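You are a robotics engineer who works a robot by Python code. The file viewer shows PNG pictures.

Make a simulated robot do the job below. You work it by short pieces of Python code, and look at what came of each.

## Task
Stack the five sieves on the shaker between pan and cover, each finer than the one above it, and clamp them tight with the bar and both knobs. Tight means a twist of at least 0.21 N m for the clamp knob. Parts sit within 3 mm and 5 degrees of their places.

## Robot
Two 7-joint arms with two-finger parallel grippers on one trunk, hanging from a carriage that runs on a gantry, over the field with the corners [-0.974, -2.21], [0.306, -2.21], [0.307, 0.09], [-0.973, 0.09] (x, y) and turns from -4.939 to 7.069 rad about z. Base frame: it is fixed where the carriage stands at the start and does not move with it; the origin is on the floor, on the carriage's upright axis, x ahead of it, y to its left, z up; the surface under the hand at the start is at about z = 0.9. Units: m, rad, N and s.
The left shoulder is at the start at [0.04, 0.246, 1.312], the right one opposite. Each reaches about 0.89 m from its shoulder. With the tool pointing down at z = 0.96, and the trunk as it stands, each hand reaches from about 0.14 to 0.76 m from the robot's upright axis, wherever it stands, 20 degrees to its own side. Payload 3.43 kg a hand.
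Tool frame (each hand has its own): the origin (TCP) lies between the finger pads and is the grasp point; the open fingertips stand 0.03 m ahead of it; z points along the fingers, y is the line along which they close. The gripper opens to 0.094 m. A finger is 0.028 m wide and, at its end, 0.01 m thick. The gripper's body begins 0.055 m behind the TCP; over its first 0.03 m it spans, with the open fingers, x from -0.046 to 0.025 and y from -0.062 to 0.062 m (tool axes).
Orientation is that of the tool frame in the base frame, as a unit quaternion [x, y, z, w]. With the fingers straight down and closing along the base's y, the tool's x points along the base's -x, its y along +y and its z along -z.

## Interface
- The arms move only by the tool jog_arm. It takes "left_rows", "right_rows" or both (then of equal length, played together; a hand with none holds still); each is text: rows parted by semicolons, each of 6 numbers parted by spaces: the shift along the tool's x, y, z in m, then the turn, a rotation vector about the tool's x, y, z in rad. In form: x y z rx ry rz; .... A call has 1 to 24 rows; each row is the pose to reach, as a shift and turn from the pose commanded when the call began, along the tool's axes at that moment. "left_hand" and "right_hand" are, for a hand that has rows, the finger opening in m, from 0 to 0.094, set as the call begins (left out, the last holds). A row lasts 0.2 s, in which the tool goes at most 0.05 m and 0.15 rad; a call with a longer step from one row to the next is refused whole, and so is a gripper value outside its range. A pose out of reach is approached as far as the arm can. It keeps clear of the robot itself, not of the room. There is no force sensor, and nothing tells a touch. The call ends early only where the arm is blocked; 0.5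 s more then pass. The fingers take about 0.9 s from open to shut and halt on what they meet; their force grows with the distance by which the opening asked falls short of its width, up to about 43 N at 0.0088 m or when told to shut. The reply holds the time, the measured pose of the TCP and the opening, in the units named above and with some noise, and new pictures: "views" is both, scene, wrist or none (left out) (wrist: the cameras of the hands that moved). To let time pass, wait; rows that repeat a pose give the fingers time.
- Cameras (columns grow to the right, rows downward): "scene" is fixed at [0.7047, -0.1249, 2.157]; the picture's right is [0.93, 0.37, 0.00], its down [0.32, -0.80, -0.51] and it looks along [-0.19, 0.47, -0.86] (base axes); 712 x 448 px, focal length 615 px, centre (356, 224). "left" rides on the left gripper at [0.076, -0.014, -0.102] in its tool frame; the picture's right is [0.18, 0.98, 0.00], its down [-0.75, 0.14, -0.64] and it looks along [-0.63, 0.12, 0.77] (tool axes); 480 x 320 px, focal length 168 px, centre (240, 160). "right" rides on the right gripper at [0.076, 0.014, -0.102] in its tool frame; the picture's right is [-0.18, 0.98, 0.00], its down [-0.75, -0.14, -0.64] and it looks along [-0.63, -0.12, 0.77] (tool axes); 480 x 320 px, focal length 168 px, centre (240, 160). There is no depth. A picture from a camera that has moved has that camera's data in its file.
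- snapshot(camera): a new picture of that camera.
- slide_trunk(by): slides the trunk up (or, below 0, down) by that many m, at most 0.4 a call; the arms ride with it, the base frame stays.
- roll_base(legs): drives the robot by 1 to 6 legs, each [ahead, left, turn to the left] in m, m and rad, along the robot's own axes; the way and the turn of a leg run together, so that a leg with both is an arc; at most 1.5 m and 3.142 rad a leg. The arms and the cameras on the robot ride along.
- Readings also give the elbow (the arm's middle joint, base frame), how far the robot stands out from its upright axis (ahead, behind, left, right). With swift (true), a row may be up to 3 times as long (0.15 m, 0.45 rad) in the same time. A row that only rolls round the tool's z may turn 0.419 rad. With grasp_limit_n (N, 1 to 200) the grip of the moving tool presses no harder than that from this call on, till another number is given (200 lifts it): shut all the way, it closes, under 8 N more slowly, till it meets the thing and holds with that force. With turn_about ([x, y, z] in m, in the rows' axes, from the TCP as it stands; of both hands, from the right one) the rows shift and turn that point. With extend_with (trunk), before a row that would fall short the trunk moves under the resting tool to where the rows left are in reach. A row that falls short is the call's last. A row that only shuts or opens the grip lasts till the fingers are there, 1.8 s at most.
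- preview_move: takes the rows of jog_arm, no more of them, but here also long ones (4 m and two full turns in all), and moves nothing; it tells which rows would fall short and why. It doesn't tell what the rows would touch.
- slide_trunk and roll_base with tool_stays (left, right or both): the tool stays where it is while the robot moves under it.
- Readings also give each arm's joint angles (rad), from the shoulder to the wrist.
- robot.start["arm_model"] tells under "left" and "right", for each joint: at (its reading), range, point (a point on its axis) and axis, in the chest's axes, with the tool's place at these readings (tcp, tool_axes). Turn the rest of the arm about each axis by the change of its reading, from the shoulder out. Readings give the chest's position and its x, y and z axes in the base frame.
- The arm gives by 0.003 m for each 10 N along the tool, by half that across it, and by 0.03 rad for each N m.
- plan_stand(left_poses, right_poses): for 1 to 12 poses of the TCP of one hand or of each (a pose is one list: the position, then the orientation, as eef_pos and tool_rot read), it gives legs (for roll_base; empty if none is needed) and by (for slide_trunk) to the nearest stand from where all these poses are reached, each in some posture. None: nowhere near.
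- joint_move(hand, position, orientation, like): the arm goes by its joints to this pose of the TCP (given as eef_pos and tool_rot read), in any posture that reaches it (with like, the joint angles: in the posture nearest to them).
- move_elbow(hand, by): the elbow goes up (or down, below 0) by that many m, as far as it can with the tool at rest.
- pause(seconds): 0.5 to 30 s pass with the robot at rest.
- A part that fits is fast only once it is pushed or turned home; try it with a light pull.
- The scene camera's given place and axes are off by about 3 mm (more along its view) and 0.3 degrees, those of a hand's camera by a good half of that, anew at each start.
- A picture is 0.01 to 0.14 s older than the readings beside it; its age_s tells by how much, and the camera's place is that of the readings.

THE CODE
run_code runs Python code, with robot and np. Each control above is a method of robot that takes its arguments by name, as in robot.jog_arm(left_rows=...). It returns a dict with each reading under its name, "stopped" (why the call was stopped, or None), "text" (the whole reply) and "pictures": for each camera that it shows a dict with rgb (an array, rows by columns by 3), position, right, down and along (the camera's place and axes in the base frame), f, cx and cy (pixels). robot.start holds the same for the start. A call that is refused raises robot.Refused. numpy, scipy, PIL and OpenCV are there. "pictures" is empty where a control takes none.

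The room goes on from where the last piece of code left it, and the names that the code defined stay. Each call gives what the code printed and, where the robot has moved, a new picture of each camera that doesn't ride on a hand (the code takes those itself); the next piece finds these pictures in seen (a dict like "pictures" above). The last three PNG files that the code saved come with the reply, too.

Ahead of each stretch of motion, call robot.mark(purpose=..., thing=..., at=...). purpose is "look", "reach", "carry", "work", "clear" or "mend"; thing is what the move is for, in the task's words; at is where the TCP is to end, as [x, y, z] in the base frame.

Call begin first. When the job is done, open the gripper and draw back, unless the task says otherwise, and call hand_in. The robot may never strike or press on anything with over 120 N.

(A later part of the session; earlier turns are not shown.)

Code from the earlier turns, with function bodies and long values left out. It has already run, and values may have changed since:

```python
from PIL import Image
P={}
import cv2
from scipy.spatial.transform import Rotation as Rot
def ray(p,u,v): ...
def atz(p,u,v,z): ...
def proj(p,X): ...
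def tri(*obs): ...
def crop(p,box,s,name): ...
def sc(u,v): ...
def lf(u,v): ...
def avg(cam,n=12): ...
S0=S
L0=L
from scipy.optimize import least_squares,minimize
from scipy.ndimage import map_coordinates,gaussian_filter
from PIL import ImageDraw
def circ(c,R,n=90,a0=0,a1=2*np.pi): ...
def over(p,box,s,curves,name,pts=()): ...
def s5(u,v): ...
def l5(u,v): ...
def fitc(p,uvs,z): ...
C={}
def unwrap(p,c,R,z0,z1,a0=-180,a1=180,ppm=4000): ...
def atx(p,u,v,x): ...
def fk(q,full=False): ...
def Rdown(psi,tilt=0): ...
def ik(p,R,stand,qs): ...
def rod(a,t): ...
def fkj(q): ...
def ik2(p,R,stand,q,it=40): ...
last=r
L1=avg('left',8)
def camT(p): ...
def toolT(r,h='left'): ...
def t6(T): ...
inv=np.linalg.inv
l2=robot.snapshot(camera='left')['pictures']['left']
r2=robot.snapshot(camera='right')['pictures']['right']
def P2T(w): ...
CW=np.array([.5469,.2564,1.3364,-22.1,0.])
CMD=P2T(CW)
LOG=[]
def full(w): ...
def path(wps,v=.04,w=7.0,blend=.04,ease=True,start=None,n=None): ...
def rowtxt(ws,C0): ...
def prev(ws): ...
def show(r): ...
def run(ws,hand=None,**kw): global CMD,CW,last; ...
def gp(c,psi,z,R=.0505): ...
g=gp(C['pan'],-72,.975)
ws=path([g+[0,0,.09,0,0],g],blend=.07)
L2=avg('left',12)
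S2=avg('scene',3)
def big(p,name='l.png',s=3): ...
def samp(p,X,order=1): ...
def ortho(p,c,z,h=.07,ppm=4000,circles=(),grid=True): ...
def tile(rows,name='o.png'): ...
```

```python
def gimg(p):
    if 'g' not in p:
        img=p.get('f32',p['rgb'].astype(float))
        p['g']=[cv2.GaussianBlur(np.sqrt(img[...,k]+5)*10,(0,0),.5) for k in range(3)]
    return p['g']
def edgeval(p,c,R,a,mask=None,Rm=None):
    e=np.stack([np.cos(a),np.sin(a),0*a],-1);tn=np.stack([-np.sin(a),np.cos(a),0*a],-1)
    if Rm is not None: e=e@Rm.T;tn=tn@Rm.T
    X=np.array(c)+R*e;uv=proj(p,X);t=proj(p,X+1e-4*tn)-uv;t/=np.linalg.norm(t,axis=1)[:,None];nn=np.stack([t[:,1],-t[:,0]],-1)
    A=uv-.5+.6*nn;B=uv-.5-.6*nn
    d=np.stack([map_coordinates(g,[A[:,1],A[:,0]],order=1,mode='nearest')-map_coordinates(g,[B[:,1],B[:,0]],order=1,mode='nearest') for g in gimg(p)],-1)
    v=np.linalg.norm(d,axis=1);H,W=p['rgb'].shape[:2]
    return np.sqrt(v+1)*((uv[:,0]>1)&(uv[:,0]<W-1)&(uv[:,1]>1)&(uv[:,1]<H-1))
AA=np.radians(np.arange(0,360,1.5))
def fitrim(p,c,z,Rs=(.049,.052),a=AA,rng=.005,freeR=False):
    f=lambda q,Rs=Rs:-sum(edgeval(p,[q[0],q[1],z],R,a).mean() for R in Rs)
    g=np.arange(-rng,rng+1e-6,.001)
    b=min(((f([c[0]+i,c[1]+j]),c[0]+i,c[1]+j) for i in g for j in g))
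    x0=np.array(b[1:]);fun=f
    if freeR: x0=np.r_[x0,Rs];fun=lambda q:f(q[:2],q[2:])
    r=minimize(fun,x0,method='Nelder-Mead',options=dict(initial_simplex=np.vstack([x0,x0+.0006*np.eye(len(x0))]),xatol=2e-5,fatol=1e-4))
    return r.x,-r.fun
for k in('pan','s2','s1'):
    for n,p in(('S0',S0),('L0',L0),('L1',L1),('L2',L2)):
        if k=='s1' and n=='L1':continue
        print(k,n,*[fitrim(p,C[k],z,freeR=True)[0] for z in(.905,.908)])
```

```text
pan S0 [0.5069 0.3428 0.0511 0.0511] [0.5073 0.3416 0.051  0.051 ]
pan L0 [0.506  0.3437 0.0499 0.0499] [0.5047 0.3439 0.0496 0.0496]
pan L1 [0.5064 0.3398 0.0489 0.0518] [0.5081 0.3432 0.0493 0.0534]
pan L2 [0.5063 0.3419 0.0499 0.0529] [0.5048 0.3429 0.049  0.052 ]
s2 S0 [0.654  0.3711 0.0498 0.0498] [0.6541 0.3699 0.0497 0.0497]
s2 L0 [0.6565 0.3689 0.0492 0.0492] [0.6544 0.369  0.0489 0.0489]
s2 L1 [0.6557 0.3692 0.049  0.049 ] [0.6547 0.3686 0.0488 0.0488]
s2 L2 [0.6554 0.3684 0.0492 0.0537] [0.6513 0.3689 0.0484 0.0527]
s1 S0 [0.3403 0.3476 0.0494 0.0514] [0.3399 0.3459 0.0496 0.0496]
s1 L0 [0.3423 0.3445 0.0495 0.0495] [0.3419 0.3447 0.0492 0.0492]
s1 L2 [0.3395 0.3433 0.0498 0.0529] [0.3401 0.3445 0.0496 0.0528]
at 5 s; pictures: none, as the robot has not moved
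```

```python
for n,p in(('S0',S0),('L0',L0),('S2',S2)):
    print(n,*[fitrim(p,(.48,.542),z,Rs=(.0505,.056),freeR=True)[0] for z in(.928,.932,.936,.94)])
tile([[ortho(p,(.48,.542),z,.11,2200,[.0505,.056,.07]) for p in (S0,L0,L1)] for z in(.93,.936)])
for w,p in[(np.array([.5469,.2564,1.3364,-22.1,0.]),L1),(CW,L2),(np.array([.3545,.3935,1.3366,0,0]),L0)]: print(t6(inv(P2T(w))@camT(p)))
ST=(.0704,.0252,-.3858,1.312)
qq=np.array(last['left_joint angles']);a,b,J,pts=fkj(qq);print(rod([0,0,1],ST[2])@a+[ST[0],ST[1],ST[3]])
q,m,pts=ik2([.43,.542,.97],Rdown(-90),ST,qq);print(q,m,pts)
```

```text
S0 [0.4784 0.5488 0.0487 0.0568] [0.4791 0.5466 0.0485 0.0566] [0.4798 0.5444 0.0484 0.0564] [0.4806 0.5422 0.0482 0.0562]
L0 [0.4857 0.5445 0.049  0.0569] [0.484  0.5432 0.0486 0.0565] [0.4824 0.5419 0.0482 0.056 ] [0.4808 0.5407 0.0478 0.0556]
S2 [0.4783 0.5489 0.0485 0.057 ] [0.479  0.5467 0.0483 0.0568] [0.4797 0.5445 0.0482 0.0567] [0.4805 0.5423 0.048  0.0565]
[ 0.0766 -0.0132 -0.1018 -0.5819 -0.4809  1.3258]
[ 0.0786 -0.0171 -0.1016 -0.5842 -0.4824  1.3183]
[ 0.0769 -0.0138 -0.101  -0.5807 -0.4815  1.3244]
[0.4571 0.3272 0.9743]
[ 0.4956  2.1592 -1.3969  2.0547 -0.6441  0.1358  0.4043] 0.4064753203480853 [[0.1726 0.1706 1.312 ]
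 [0.2001 0.2383 1.312 ]
 [0.207  0.3267 1.3617]
 [0.2454 0.5425 1.4575]
 [0.4259 0.5322 1.2375]
 [0.4301 0.542  1.16  ]
 [0.4301 0.542  1.105 ]]
at 5 s; pictures: o.png
```

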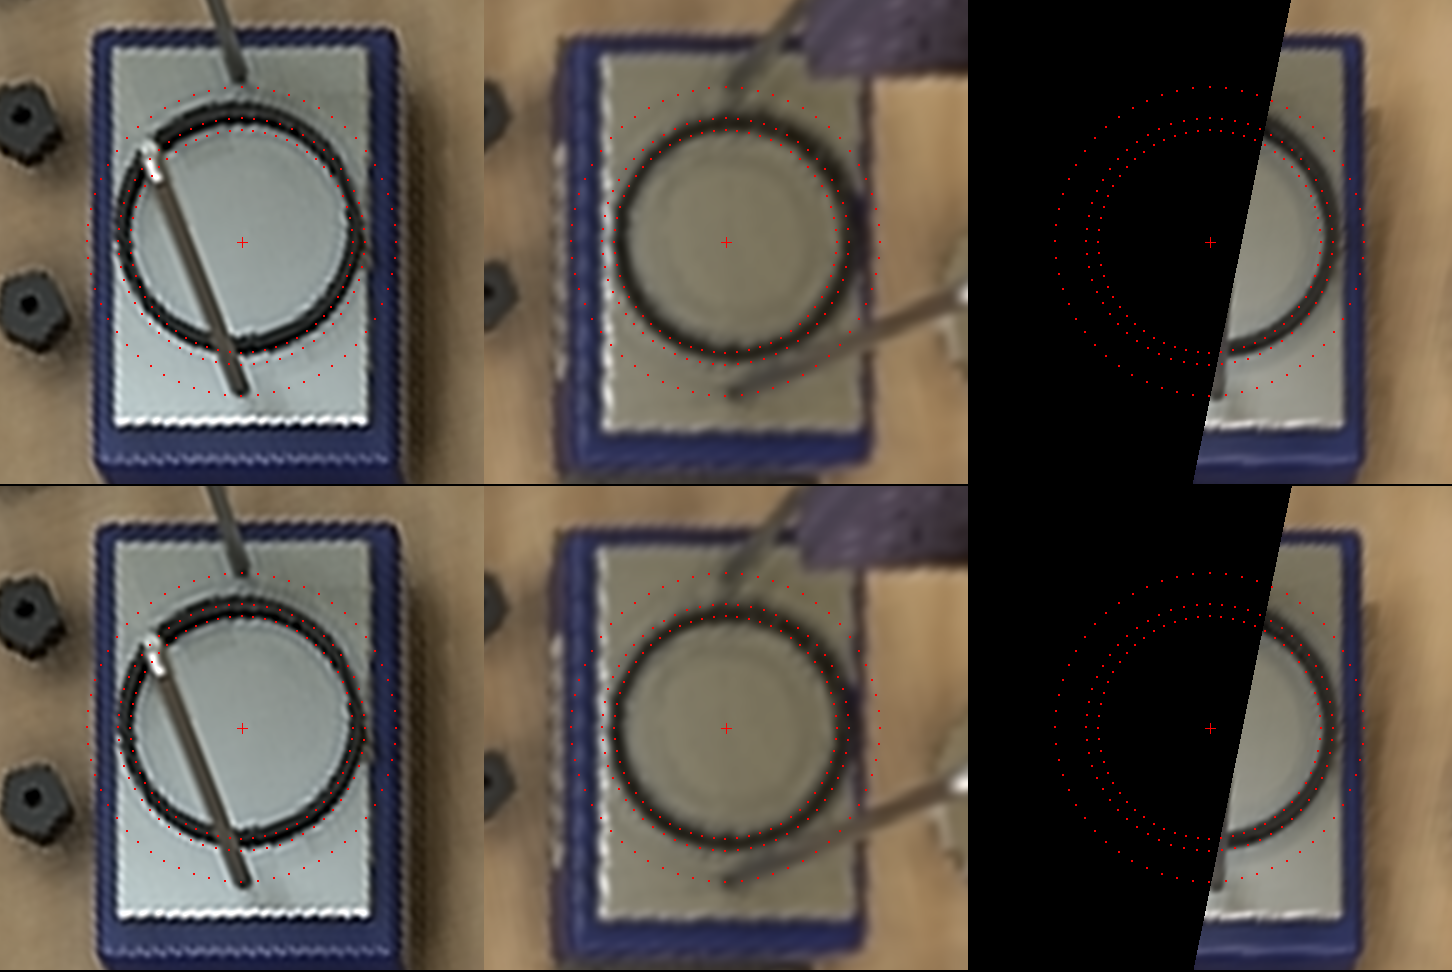

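```python
MNT=np.eye(4);MNT[:3,3]=[.0766,-.0138,-.1017];MNT[:3,:3]=Rot.from_rotvec([-.5817,-.4815,1.3245]).as_matrix()
CZ=1.312
def fkT(r):
    a,b,J,pts=fkj(np.array(r['left_joint angles']));Rb=rod([0,0,1],ST[2]);T=np.eye(4)
    cz=CZ if abs(r['chest position'][2]-CZ)<.003 else r['chest position'][2]
    T[:3,:3]=Rot.from_matrix(Rb@b).as_matrix();T[:3,3]=Rb@a+[ST[0],ST[1],cz];return T
def setcam(p,T):
    p['right'],p['down'],p['along'],p['position']=T[:3,0].copy(),T[:3,1].copy(),T[:3,2].copy(),T[:3,3].copy()
def dT(T,C0): return np.r_[(T[:3,3]-C0[:3,3])*1e3,Rot.from_matrix(T[:3,:3]@C0[:3,:3].T).as_rotvec()*1e3]
def look(n=10,quiet=False):
    global BIAS
    p=avg('left',n);p['raw']=camT(p)
    Ts=[toolT(last),fkT(last),p['raw']@inv(MNT)]
    T=np.eye(4);T[:3,3]=np.mean([t[:3,3] for t in Ts],0);T[:3,:3]=Rot.from_matrix([t[:3,:3] for t in Ts]).mean().as_matrix()
    if not quiet:
        for t in Ts: print('   src',dT(t,CMD).round(1))
    p['T']=T;p['cw']=CW.copy();setcam(p,T@MNT);BIAS=T[:3,3]-CMD[:3,3];print('   tcp',T[:3,3],'off',dT(T,CMD).round(1));return p
L2=look(12)
print(fitrim(L2,C['pan'],.906,Rs=(.0495,.0528)))
g=gp((.5062,.3425),-72,.920,.0503);g[:2]-=BIAS[:2]*.8
robot.mark(purpose='reach',thing='pan',at=[float(x) for x in g[:3]])
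run(path([g],v=.025))
run([g],hand=0)
L3=look(10);big(L3)
```

```text
src [-2.  -0.2  0.8 -2.8 -0.4  5.2]
   src [-1.8 -0.3 -0.7 -4.5 -1.7  5.2]
   src [-3.3  0.8  0.1 -3.  -0.3  5.6]
   tcp [0.4566 0.3276 0.9751] off [-2.4  0.1  0.1 -3.4 -0.8  5.4]
(array([0.5067, 0.3415]), np.float64(8.419813534195644))
t 6.0 cmd [  0.4603   0.3269   0.92   -72.       0.    ] err mm [ 0.8  0.2 -1.1] mrad [-4.  5.  1.] w 0.0302 q [0.068, 1.689, -0.663, 2.274, -1.023, -0.267, 1.283] chest 1.3133 stopped None
t 7.0 cmd [  0.4603   0.3269   0.92   -72.       0.    ] err mm [ 0.4 -0.2 -1.1] mrad [-2.  4.  1.] w 0.0 q [0.068, 1.689, -0.663, 2.274, -1.023, -0.271, 1.283] chest 1.3136 stopped None
   src [ 0.4 -0.2 -1.1 -2.1  4.   1.3]
   src [ 0.4 -0.6 -0.9 -2.2  1.2  1.6]
   src [-1.3 -0.4  0.2 -1.3  5.3  1.3]
   tcp [0.4601 0.3265 0.9194] off [-0.2 -0.4 -0.6 -1.9  3.5  1.4]
at 7 s; pictures: scene, l.png
```

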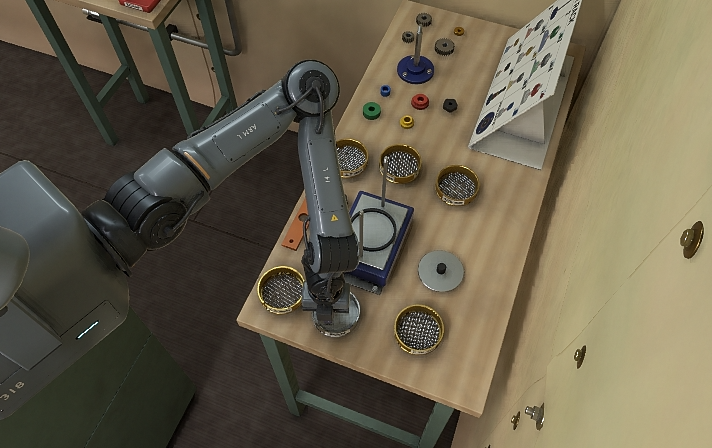

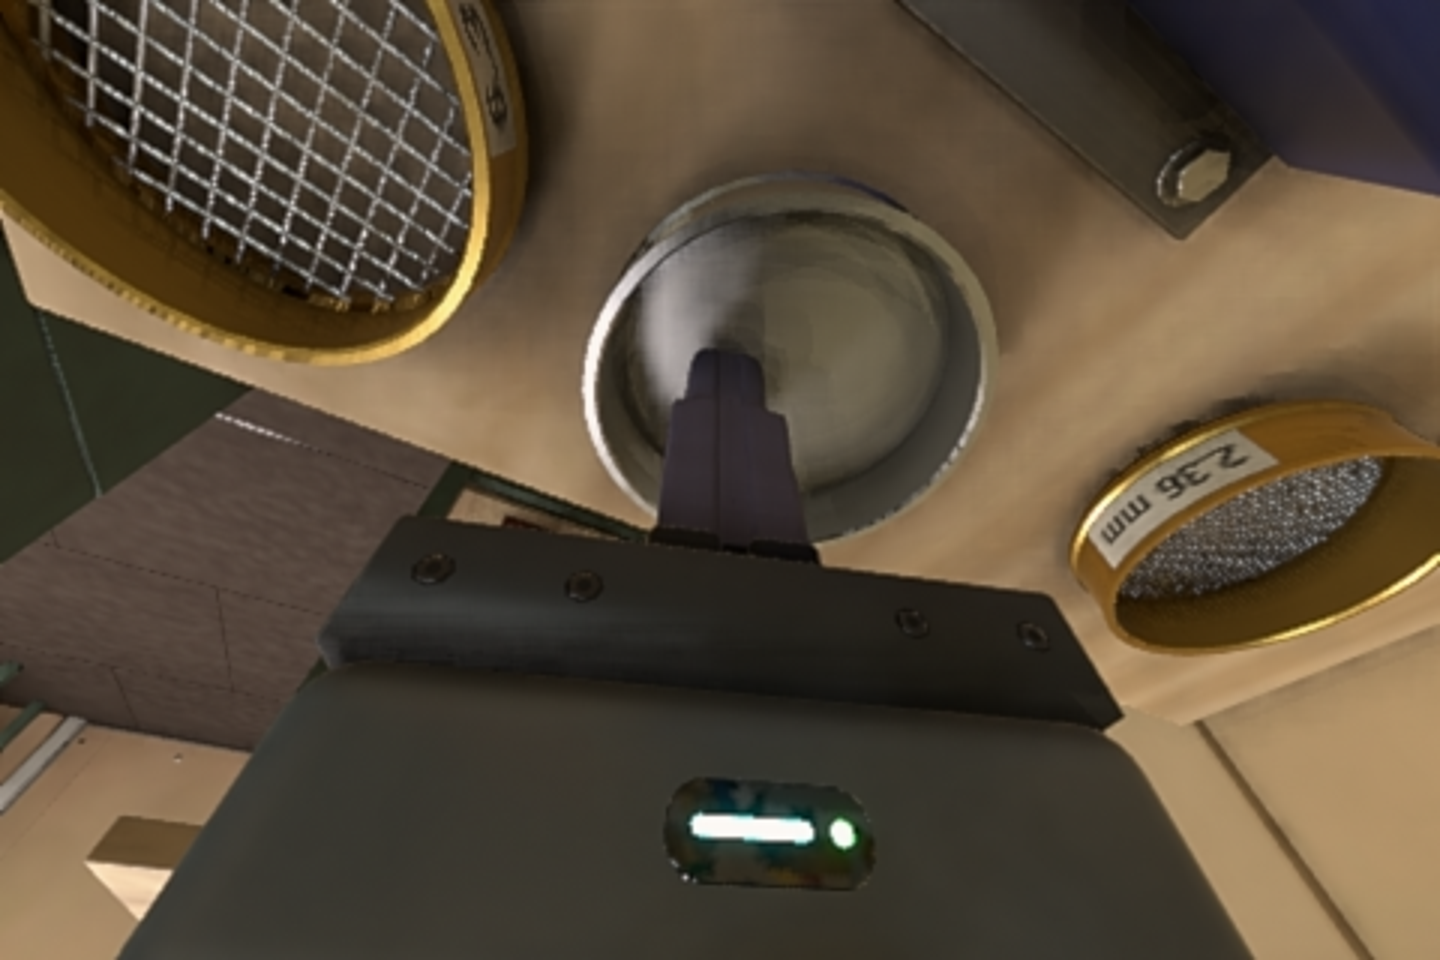

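```python
pt=dict(cx=240.,cy=160.,f=168.5);setcam(pt,MNT)
def atyy(p,u,v,y):
    o,d=ray(p,u,v);return o+d*(y-o[1])/d[1]
# inner tip corner of each finger at two openings
for a,b,dy in[((556/3,322/3),(672/3,344/3),.032),((888/3,381/3),(785/3,364/3),-.032)]:
    o1,d1=ray(pt,*a);o2,d2=ray(pt,*b)
    s=np.linalg.lstsq(np.c_[d1,-d2],[0,-dy,0],rcond=None)[0];print(o1+s[0]*d1,o2+s[1]*d2)
S3=avg('scene',3)
for z in(.904,.906,.908): print(z,fitrim(L3,(.48,.335),z,Rs=(.0495,.0528),rng=.015),fitrim(L3,C['s1'],z,Rs=(.0495,.0528)),fitrim(L3,C['s2'],z,Rs=(.0495,.0528)))
crop(S3,(250,240,400,360),8,'s.png')
crop(L3,(180,40,350,200),7,'l.png')
crop(L2,(180,50,350,200),7,'l2.png')
print(last['text'])
```

```text
[ 0.0135 -0.0475  0.0321] [ 0.0131 -0.0155  0.0319]
[0.0123 0.0499 0.034 ] [0.012  0.0179 0.0339]
0.904 (array([0.4735, 0.3359]), np.float64(8.453384554846252)) (array([0.3407, 0.3416]), np.float64(5.303616538984163)) (array([0.659 , 0.3665]), np.float64(7.515755202258747))
0.906 (array([0.4736, 0.3387]), np.float64(8.584244893632544)) (array([0.3412, 0.343 ]), np.float64(5.364433001154347)) (array([0.6584, 0.3672]), np.float64(7.933806300151343))
0.908 (array([0.4736, 0.3389]), np.float64(9.055977630437905)) (array([0.3418, 0.3446]), np.float64(5.207073471534233)) (array([0.6529, 0.3687]), np.float64(7.35471397641202))
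time_s: 7.0
left_eef_pos: [0.4607, 0.3267, 0.9189]
left_tool_rot: [0.587, 0.809, -0.002, -0.001]
left_gripper_width: 0.0
left_joint angles: [0.068, 1.689, -0.663, 2.274, -1.023, -0.271, 1.283]
left_elbow: [0.3474, 0.5439, 1.3358]
right_eef_pos: [0.4309, -0.5245, 1.2836]
right_tool_rot: [0.192, 0.981, 0.0, 0.0]
right_gripper_width: 0.094
right_joint angles: [2.316, -0.215, 2.098, 1.332, 1.457, 0.777, -2.532]
right_elbow: [0.2734, -0.2711, 1.5298]
left joints allow a turn about the tool's z of: [4.363, -1.571]
trunk travel left (down, up): [-0.465, 0.316]
robot x, y, heading: [0.0681, 0.0224, -0.386]
stands out: [0.595, 0.094, 0.659, 0.468]
chest position: [0.0707, 0.0254, 1.3136]
chest axes: [[0.9263, -0.3767, 0.0], [0.3767, 0.9263, 0.0], [0.0, 0.0, 1.0]]
at 7 s; pictures: s.png, l.png, l2.png
```

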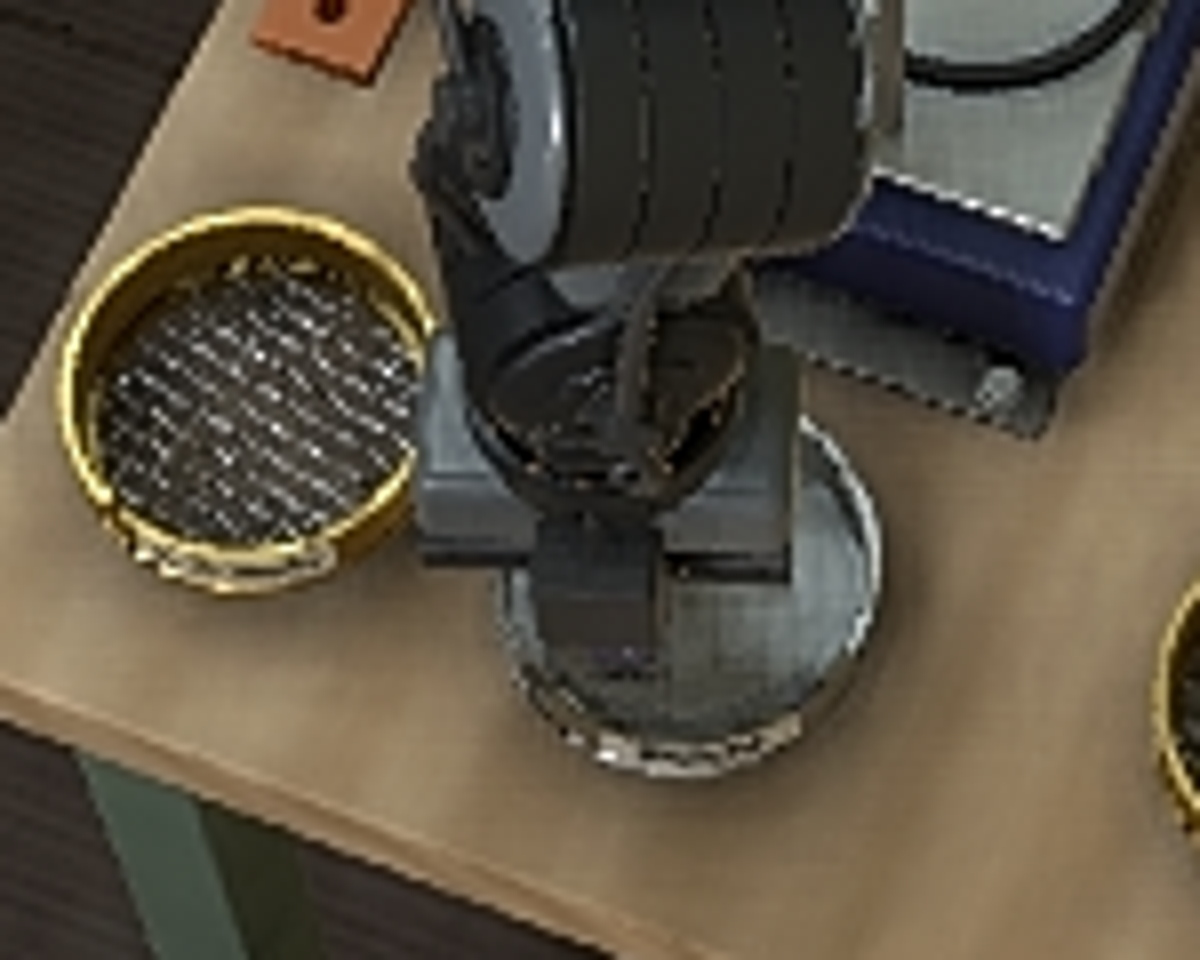

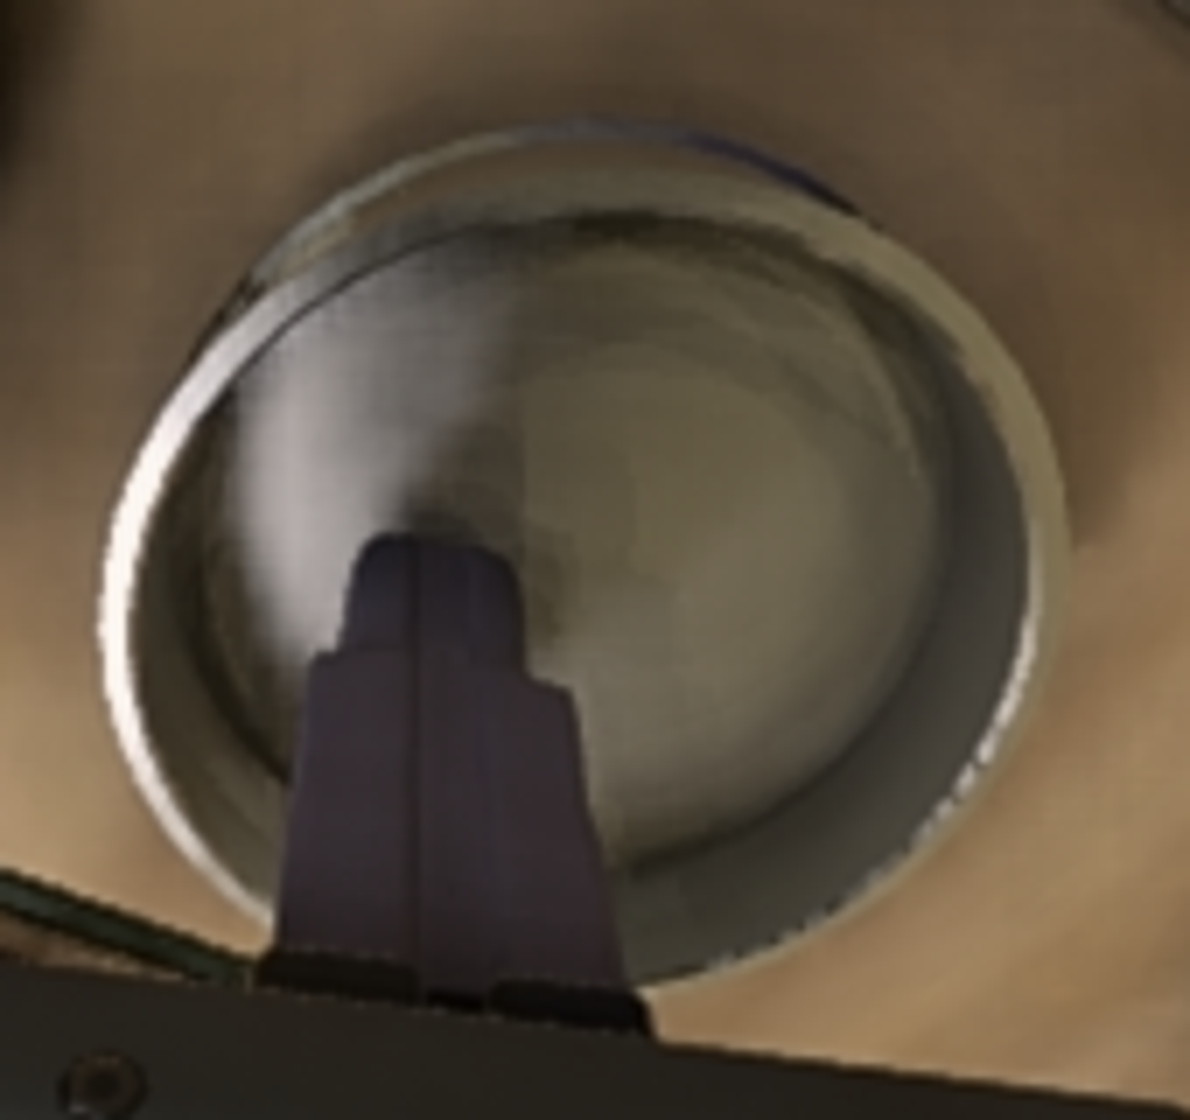

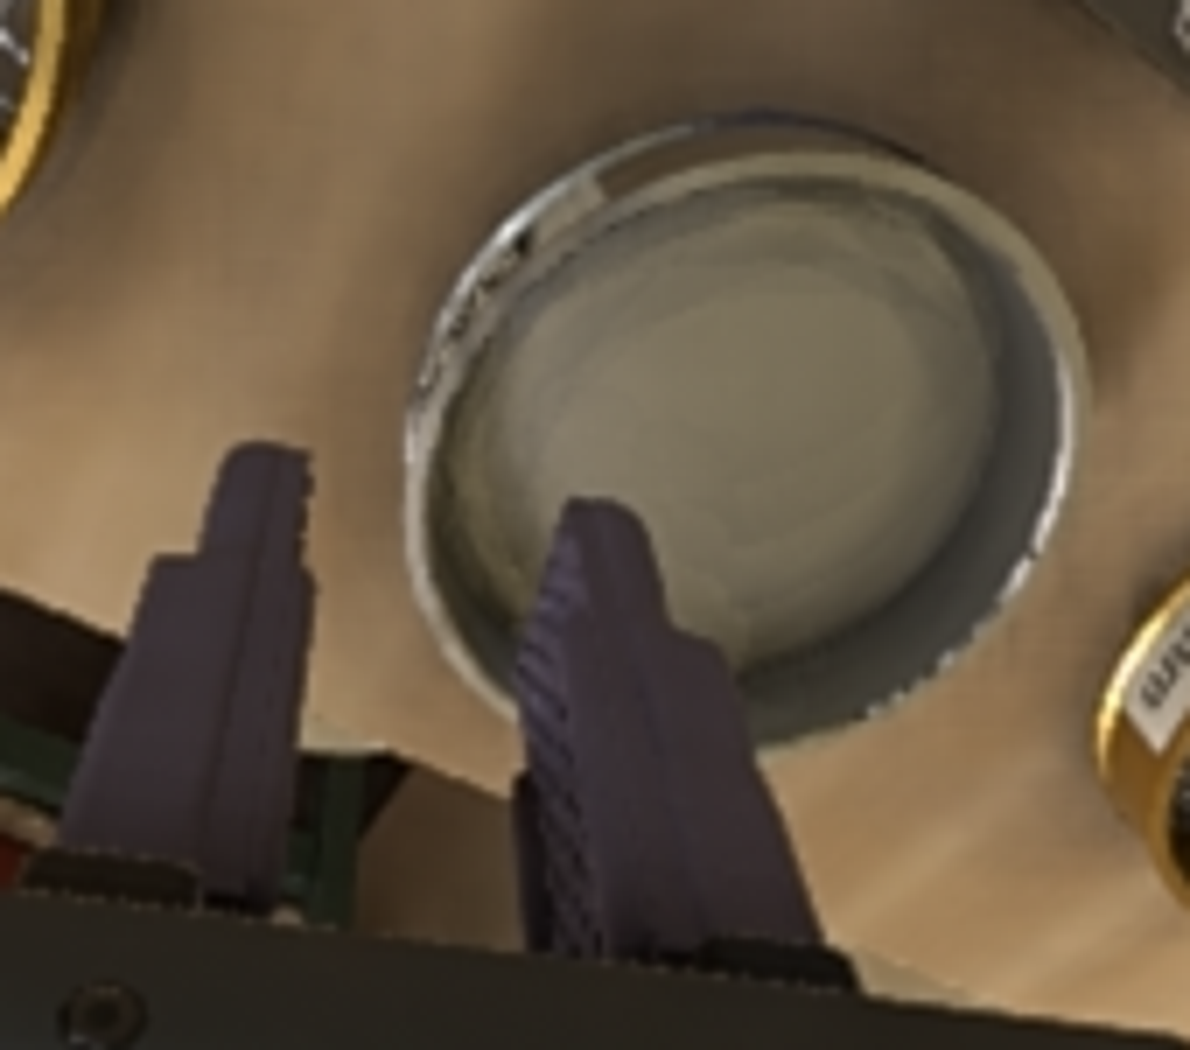

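```python
print(fitrim(L3,(.474,.338),.907,Rs=(.0495,.0528),freeR=True), fitrim(S3,(.474,.338),.906,Rs=(.0495,.0528),a=np.radians(np.arange(-130,40,2.))))
g=gp((.4737,.3385),-72,.920,.0505)
robot.mark(purpose='mend',thing='pan',at=[float(x) for x in g[:3]])
up=CW+[0,0,.032,0,0]
run(path([up,g+[0,0,.032,0,0],g],v=.02,blend=.012),hand=.022)
L4=look(10);crop(L4,(180,40,380,200),6,'l.png')
print(fitrim(L4,(.474,.338),.907,Rs=(.0495,.0528),freeR=True))
```

```text
(array([0.4741, 0.3384, 0.0498, 0.0534]), np.float64(9.130086100043119)) (array([0.4765, 0.3342]), np.float64(9.606175104171012))
t 8.7 cmd [  0.4257   0.3229   0.92   -72.       0.    ] err mm [-0.3 -0.4 -1.1] mrad [-4.  5.  1.] w 0.0224 q [0.056, 1.747, -0.747, 2.368, -0.932, -0.328, 1.314] chest 1.3136 stopped None
   src [-0.3 -0.4 -1.1 -3.7  5.1  1.3]
   src [ 0.1  0.8 -1.8 -2.5  3.2  1.1]
   src [-1.5  0.3 -0.8 -2.   5.5 -0.8]
   tcp [0.4251 0.3231 0.9188] off [-0.5  0.2 -1.2 -2.7  4.6  0.5]
(array([0.4735, 0.3389, 0.0494, 0.0524]), np.float64(8.166602739983803))
at 9 s; pictures: scene, l.png
```

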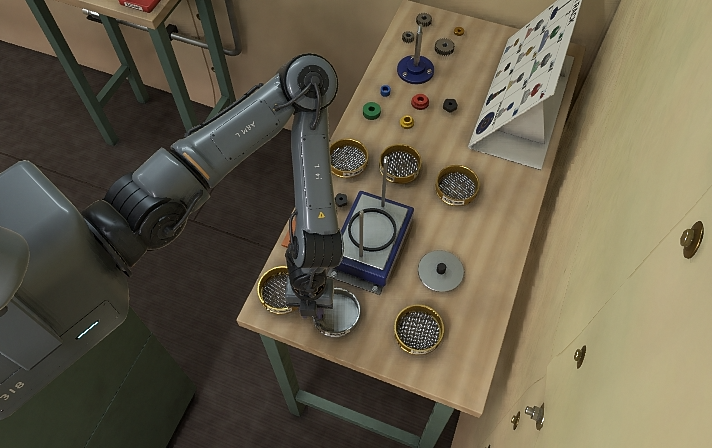

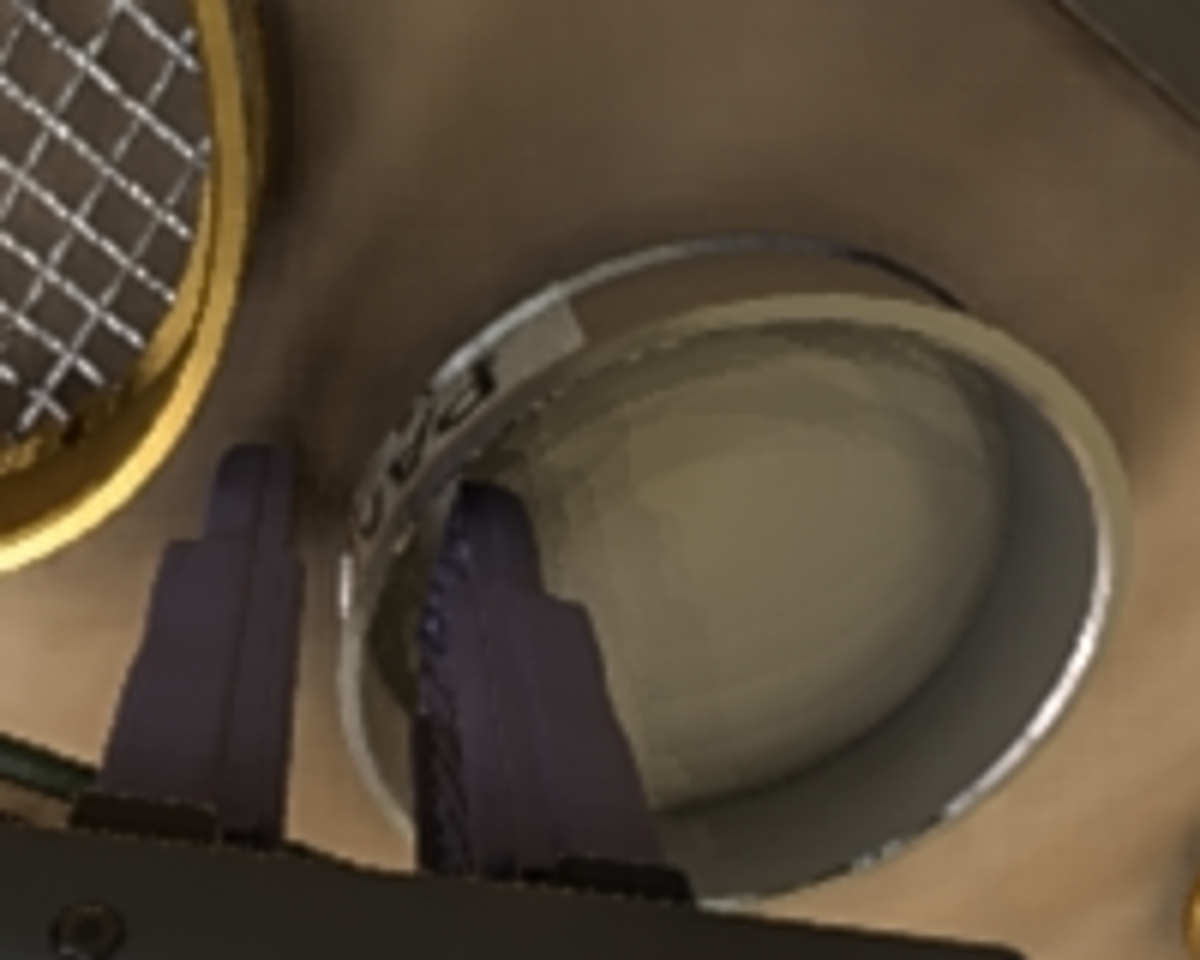

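```python
run([CW],hand=.002)
L5=look(10);crop(L5,(180,40,380,200),6,'l.png')
print(fitrim(L5,(.474,.338),.907,Rs=(.0495,.0528),freeR=True))
```

```text
t 9.5 cmd [  0.4257   0.3229   0.92   -72.       0.    ] err mm [-0.5 -0.4 -0.9] mrad [-4. -5.  2.] w 0.0048 q [0.054, 1.749, -0.749, 2.374, -0.929, -0.34, 1.318] chest 1.3136 stopped None
   src [-0.5 -0.4 -0.9 -3.5 -4.9  2.4]
   src [-0.7  1.  -1.6  1.6 -3.3  2. ]
   src [-0.8  0.5  0.5  0.4 -1.7  0.9]
   tcp [0.425  0.3233 0.9193] off [-0.7  0.4 -0.7 -0.5 -3.3  1.8]
(array([0.4739, 0.3393, 0.0492, 0.0524]), np.float64(7.871097771157411))
at 10 s; pictures: scene, l.png
```

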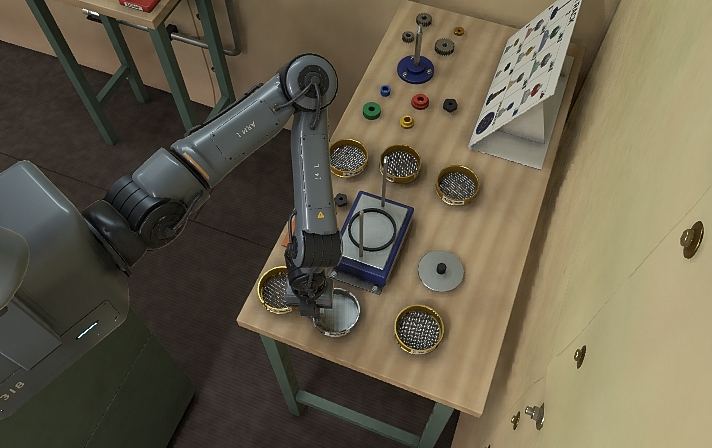

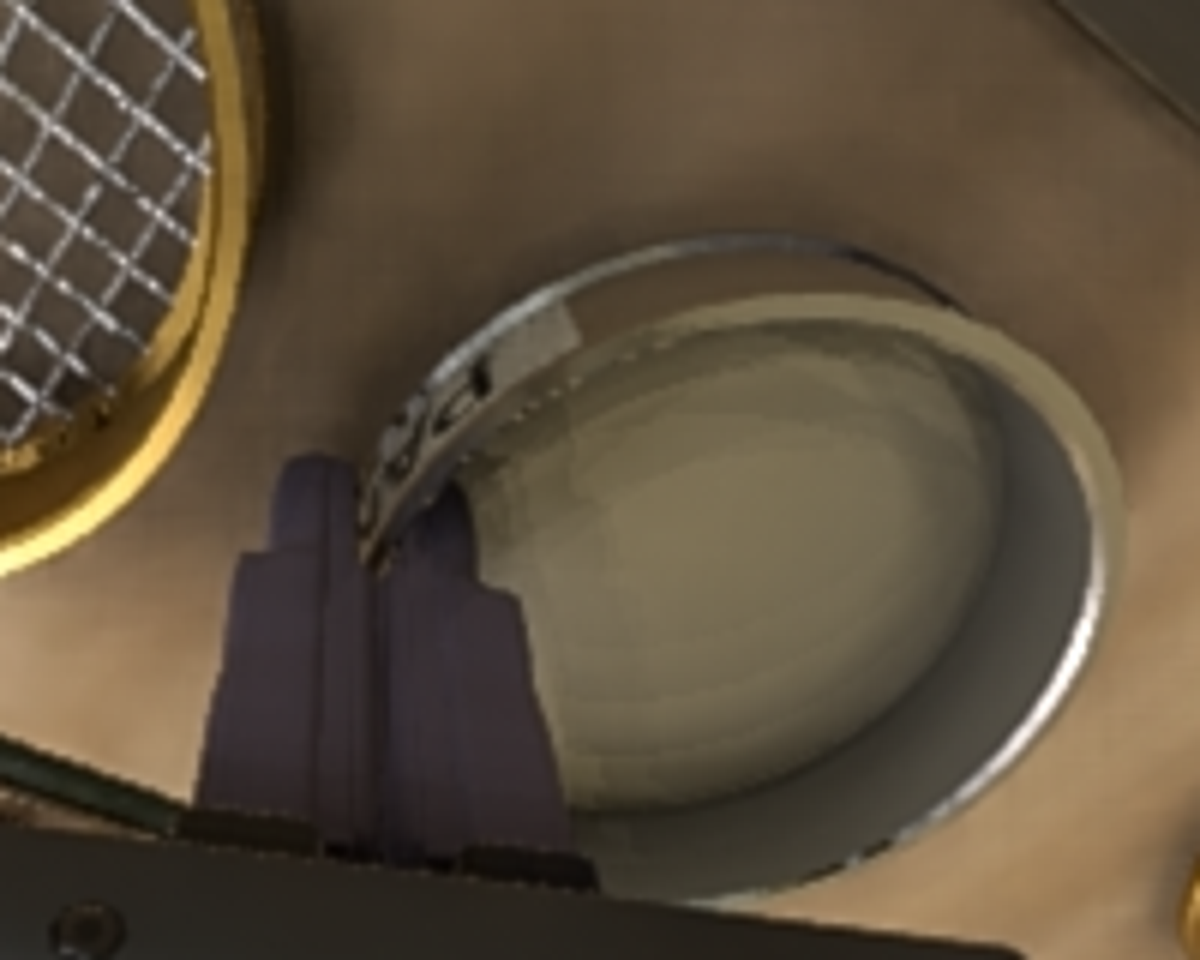

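```python
SH=np.array([.4808,.5415])
robot.mark(purpose='carry',thing='pan',at=[.4305,.5415,.977])
w1=CW+[0,0,.07,0,0];w2=gp((.405,.43),-84,1.005);w3=gp((.395,.535),-90,1.005)
ws=path([w1,w2,w3],v=.035,blend=[.045,.05]);print(len(ws),prev(ws))
run(ws)
L6=look(12);S6=avg('scene',3);big(L6)
```

```text
10 left hand would fall short: row 4, 5 (row 4: joint 4, 5 at its end (1 is at the shoulder); short by 0.024 m and 0.035 rad; another posture of the arm reaches the last pose; with extend_with the robot looks for a place from which the rows are in reach)
t 10.7 cmd [  0.3445   0.535    1.005  -90.       0.    ] err mm [  70.7 -197.7  -19.8] mrad [ -3.   6. 284.] w 0.0047 q [0.429, 1.925, -0.955, 2.508, -1.011, -0.176, 1.319] chest 1.3132 stopped None
   src [  70.7 -197.7  -19.8   -2.8    5.7  283.8]
   src [  69.5 -197.   -21.3    0.1    6.1  283.8]
   src [  69.9 -197.7  -19.7    0.2    5.5  281.1]
   tcp [0.4145 0.3375 0.9848] off [  70.  -197.5  -20.2   -0.8    5.8  282.9]
at 11 s; pictures: scene, l.png
```

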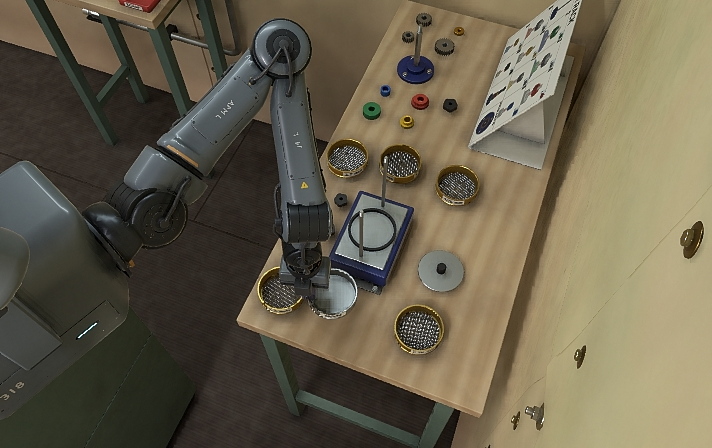

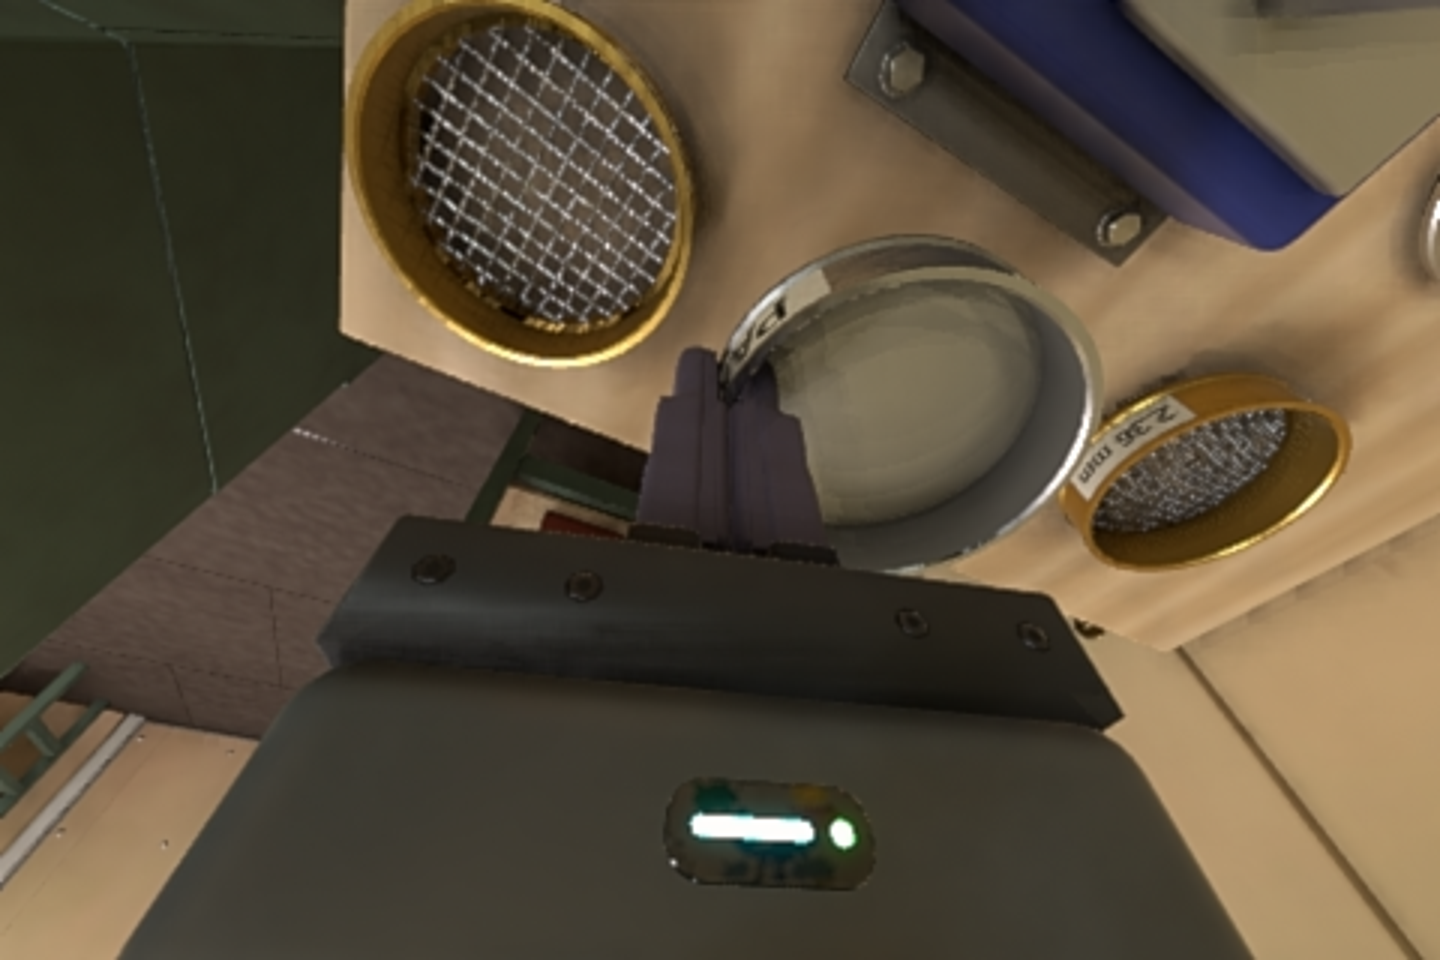

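```python
print(last['text'])
print(ws)
def sync(T):
    global CW,CMD
    CMD=T.copy();x=T[:3,0];CW=np.r_[T[:3,3],np.degrees(np.arctan2(-x[1],-x[0])),0.]
qq=np.array(last['left_joint angles'])
for cz in(1.312,1.35,1.38,1.41):
    st=ST[:3]+(cz,)
    out=[]
    for w in [[.41,.345,.99,-74],[.385,.385,1.0,-80],w2,w3,[.43,.5415,.977,-90],[.43,.5415,1.13,-90],[.48,.5415,1.17,-90],gp(C['s3'],-90,.92),gp(C['s4'],-90,.92),gp(C['s5'],-90,.92),gp(C['s2'],-90,.92),gp(C['s1'],-180,.92),gp(C['s1'],-180,1.0),gp(C['s1'],-180,1.1),[.656,.527,.92,-90],[.305,.54,.915,-90],[.305,.54,1.17,-90]]:
        out.append(ik2(w[:3],Rdown(w[3]),st,np.r_[qq[:6],.6+np.radians(w[3]+90)],40)[1])
    print(cz,np.round(out,2))
```

```text
time_s: 10.7
left_eef_pos: [0.4152, 0.3373, 0.9852]
left_tool_rot: [0.6, 0.8, -0.003, -0.001]
left_gripper_width: 0.0047
left_joint angles: [0.429, 1.925, -0.955, 2.508, -1.011, -0.176, 1.319]
left_elbow: [0.3028, 0.5483, 1.4037]
left hand out of reach, approached as far as the arm can: row 3 (row 3: joint 4 at its end (1 is at the shoulder); short by 0.01 m and 0.017 rad)
right_eef_pos: [0.431, -0.5248, 1.2837]
right_tool_rot: [0.192, 0.981, 0.0, 0.0]
right_gripper_width: 0.094
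right_joint angles: [2.316, -0.215, 2.098, 1.33, 1.459, 0.778, -2.531]
right_elbow: [0.2697, -0.2712, 1.5305]
left joints allow a turn about the tool's z of: [4.189, -1.571]
trunk travel left (down, up): [-0.465, 0.316]
robot x, y, heading: [0.0681, 0.0224, -0.386]
stands out: [0.595, 0.094, 0.651, 0.469]
chest position: [0.0699, 0.0253, 1.3132]
chest axes: [[0.9263, -0.3767, 0.0002], [0.3767, 0.9263, -0.0001], [-0.0002, 0.0002, 1.0]]
[[  0.4257   0.3229   0.9357 -72.       0.    ]
 [  0.4237   0.3257   0.9667 -72.3262   0.    ]
 [  0.4105   0.3448   0.9908 -74.5757   0.    ]
 [  0.3912   0.3725   0.9973 -77.8401   0.    ]
 [  0.3725   0.4012   1.0012 -81.0871   0.    ]
 [  0.3588   0.4327   1.0038 -83.9359   0.    ]
 [  0.3511   0.4663   1.005  -86.2413   0.    ]
 [  0.3477   0.5006   1.005  -88.1299   0.    ]
 [  0.3456   0.5235   1.005  -89.3766   0.    ]
 [  0.3445   0.535    1.005  -90.       0.    ]]
1.312 [-0.01 -0.03 -0.02  0.16  0.4   0.17  0.2   0.6   0.7   0.39  0.19  0.05 -0.11 -0.22  0.2   0.34 -0.16]
1.35 [ 0.06  0.03  0.04  0.27  0.49  0.21  0.25  0.67  0.8   0.38  0.29  0.14 -0.04 -0.2   0.31  0.41 -0.12]
1.38 [ 0.12  0.09  0.09  0.33  0.55  0.26  0.29  0.76  0.88  0.34  0.37  0.22  0.03 -0.16  0.39  0.48 -0.13]
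1.41 [ 0.18  0.16  0.16  0.38  0.6   0.3   0.34  0.82  0.94  0.14  0.44  0.3   0.09 -0.12  0.47  0.55 -0.12]
at 11 s; pictures: none, as the robot has not moved
```

```python
def run(ws,hand=None,check=True,**kw):
    global CW,CMD,last
    ws=[full(w) for w in ws]
    if check and len(ws)>1:
        t=prev(ws)
        if 'every row is in reach' not in t: raise RuntimeError(t)
    nch=int(np.ceil(len(ws)/24))
    for ch in np.array_split(np.array(ws),nch):
        a=dict(left_rows=rowtxt(ch,CMD),**kw)
        if hand is not None: a['left_hand']=float(hand)
        r=robot.jog_arm(**a);last=r;CW=ch[-1].copy();CMD=P2T(CW);show(r);LOG.append((CW.copy(),r))
        if r['stopped'] or 'out of reach' in r['text']: print(r['text']);raise RuntimeError('stopped')
    return r
robot.mark(purpose='carry',thing='pan',at=[.4305,.5415,.977])
last=robot.slide_trunk(by=.07,tool_stays='left');print(last['text'])
CZ=1.3825;ST=ST[:3]+(CZ,)
p=look(2);sync(p['T'])
ws=path([w2,w3],v=.035,blend=.05);run(ws)
L6=look(12);S6=avg('scene',3);big(L6)
```

```text
time_s: 12.4
left_eef_pos: [0.4139, 0.3383, 0.9829]
left_tool_rot: [0.6, 0.8, 0.0, 0.0]
left_gripper_width: 0.0047
left_joint angles: [0.351, 1.768, -1.075, 2.379, -0.906, -0.347, 1.216]
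left_elbow: [0.3309, 0.5491, 1.422]
right_eef_pos: [0.4309, -0.5247, 1.3537]
right_tool_rot: [0.192, 0.981, 0.0, 0.0]
right_gripper_width: 0.094
right_joint angles: [2.321, -0.211, 2.101, 1.325, 1.461, 0.785, -2.527]
right_elbow: [0.2721, -0.2725, 1.5996]
trunk travel left (down, up): [-0.535, 0.246]
robot x, y, heading: [0.0681, 0.0224, -0.386]
stands out: [0.595, 0.094, 0.658, 0.469]
chest position: [0.0712, 0.025, 1.3804]
chest axes: [[0.9264, -0.3767, -0.0001], [0.3767, 0.9264, -0.0001], [0.0001, 0.0, 1.0]]
   src [  69.4 -196.7  -22.1    0.     0.   283.8]
   src [  69.9 -197.1  -18.6   -0.5   -0.2  281.3]
   src [  69.9 -197.3  -20.9    0.5    1.   280.9]
   tcp [0.4142 0.3379 0.9845] off [  69.7 -197.1  -20.5    0.     0.3  282. ]
t 14.5 cmd [  0.3445   0.535    1.005  -90.       0.    ] err mm [-0.2  0.4  1.2] mrad [-3. -3. -6.] w 0.0047 q [0.281, 2.203, -1.604, 2.183, -0.25, 0.014, 0.358] chest 1.3804 stopped None
   src [-0.2  0.4  1.2 -2.8 -2.8 -5.7]
   src [-0.1  0.7  3.7 -1.1 -4.  -3.9]
   src [-1.4  0.4  1.3 -0.7 -1.8 -6.3]
   tcp [0.3439 0.5355 1.0071] off [-0.6  0.5  2.1 -1.5 -2.9 -5.3]
at 14 s; pictures: scene, l.png
```

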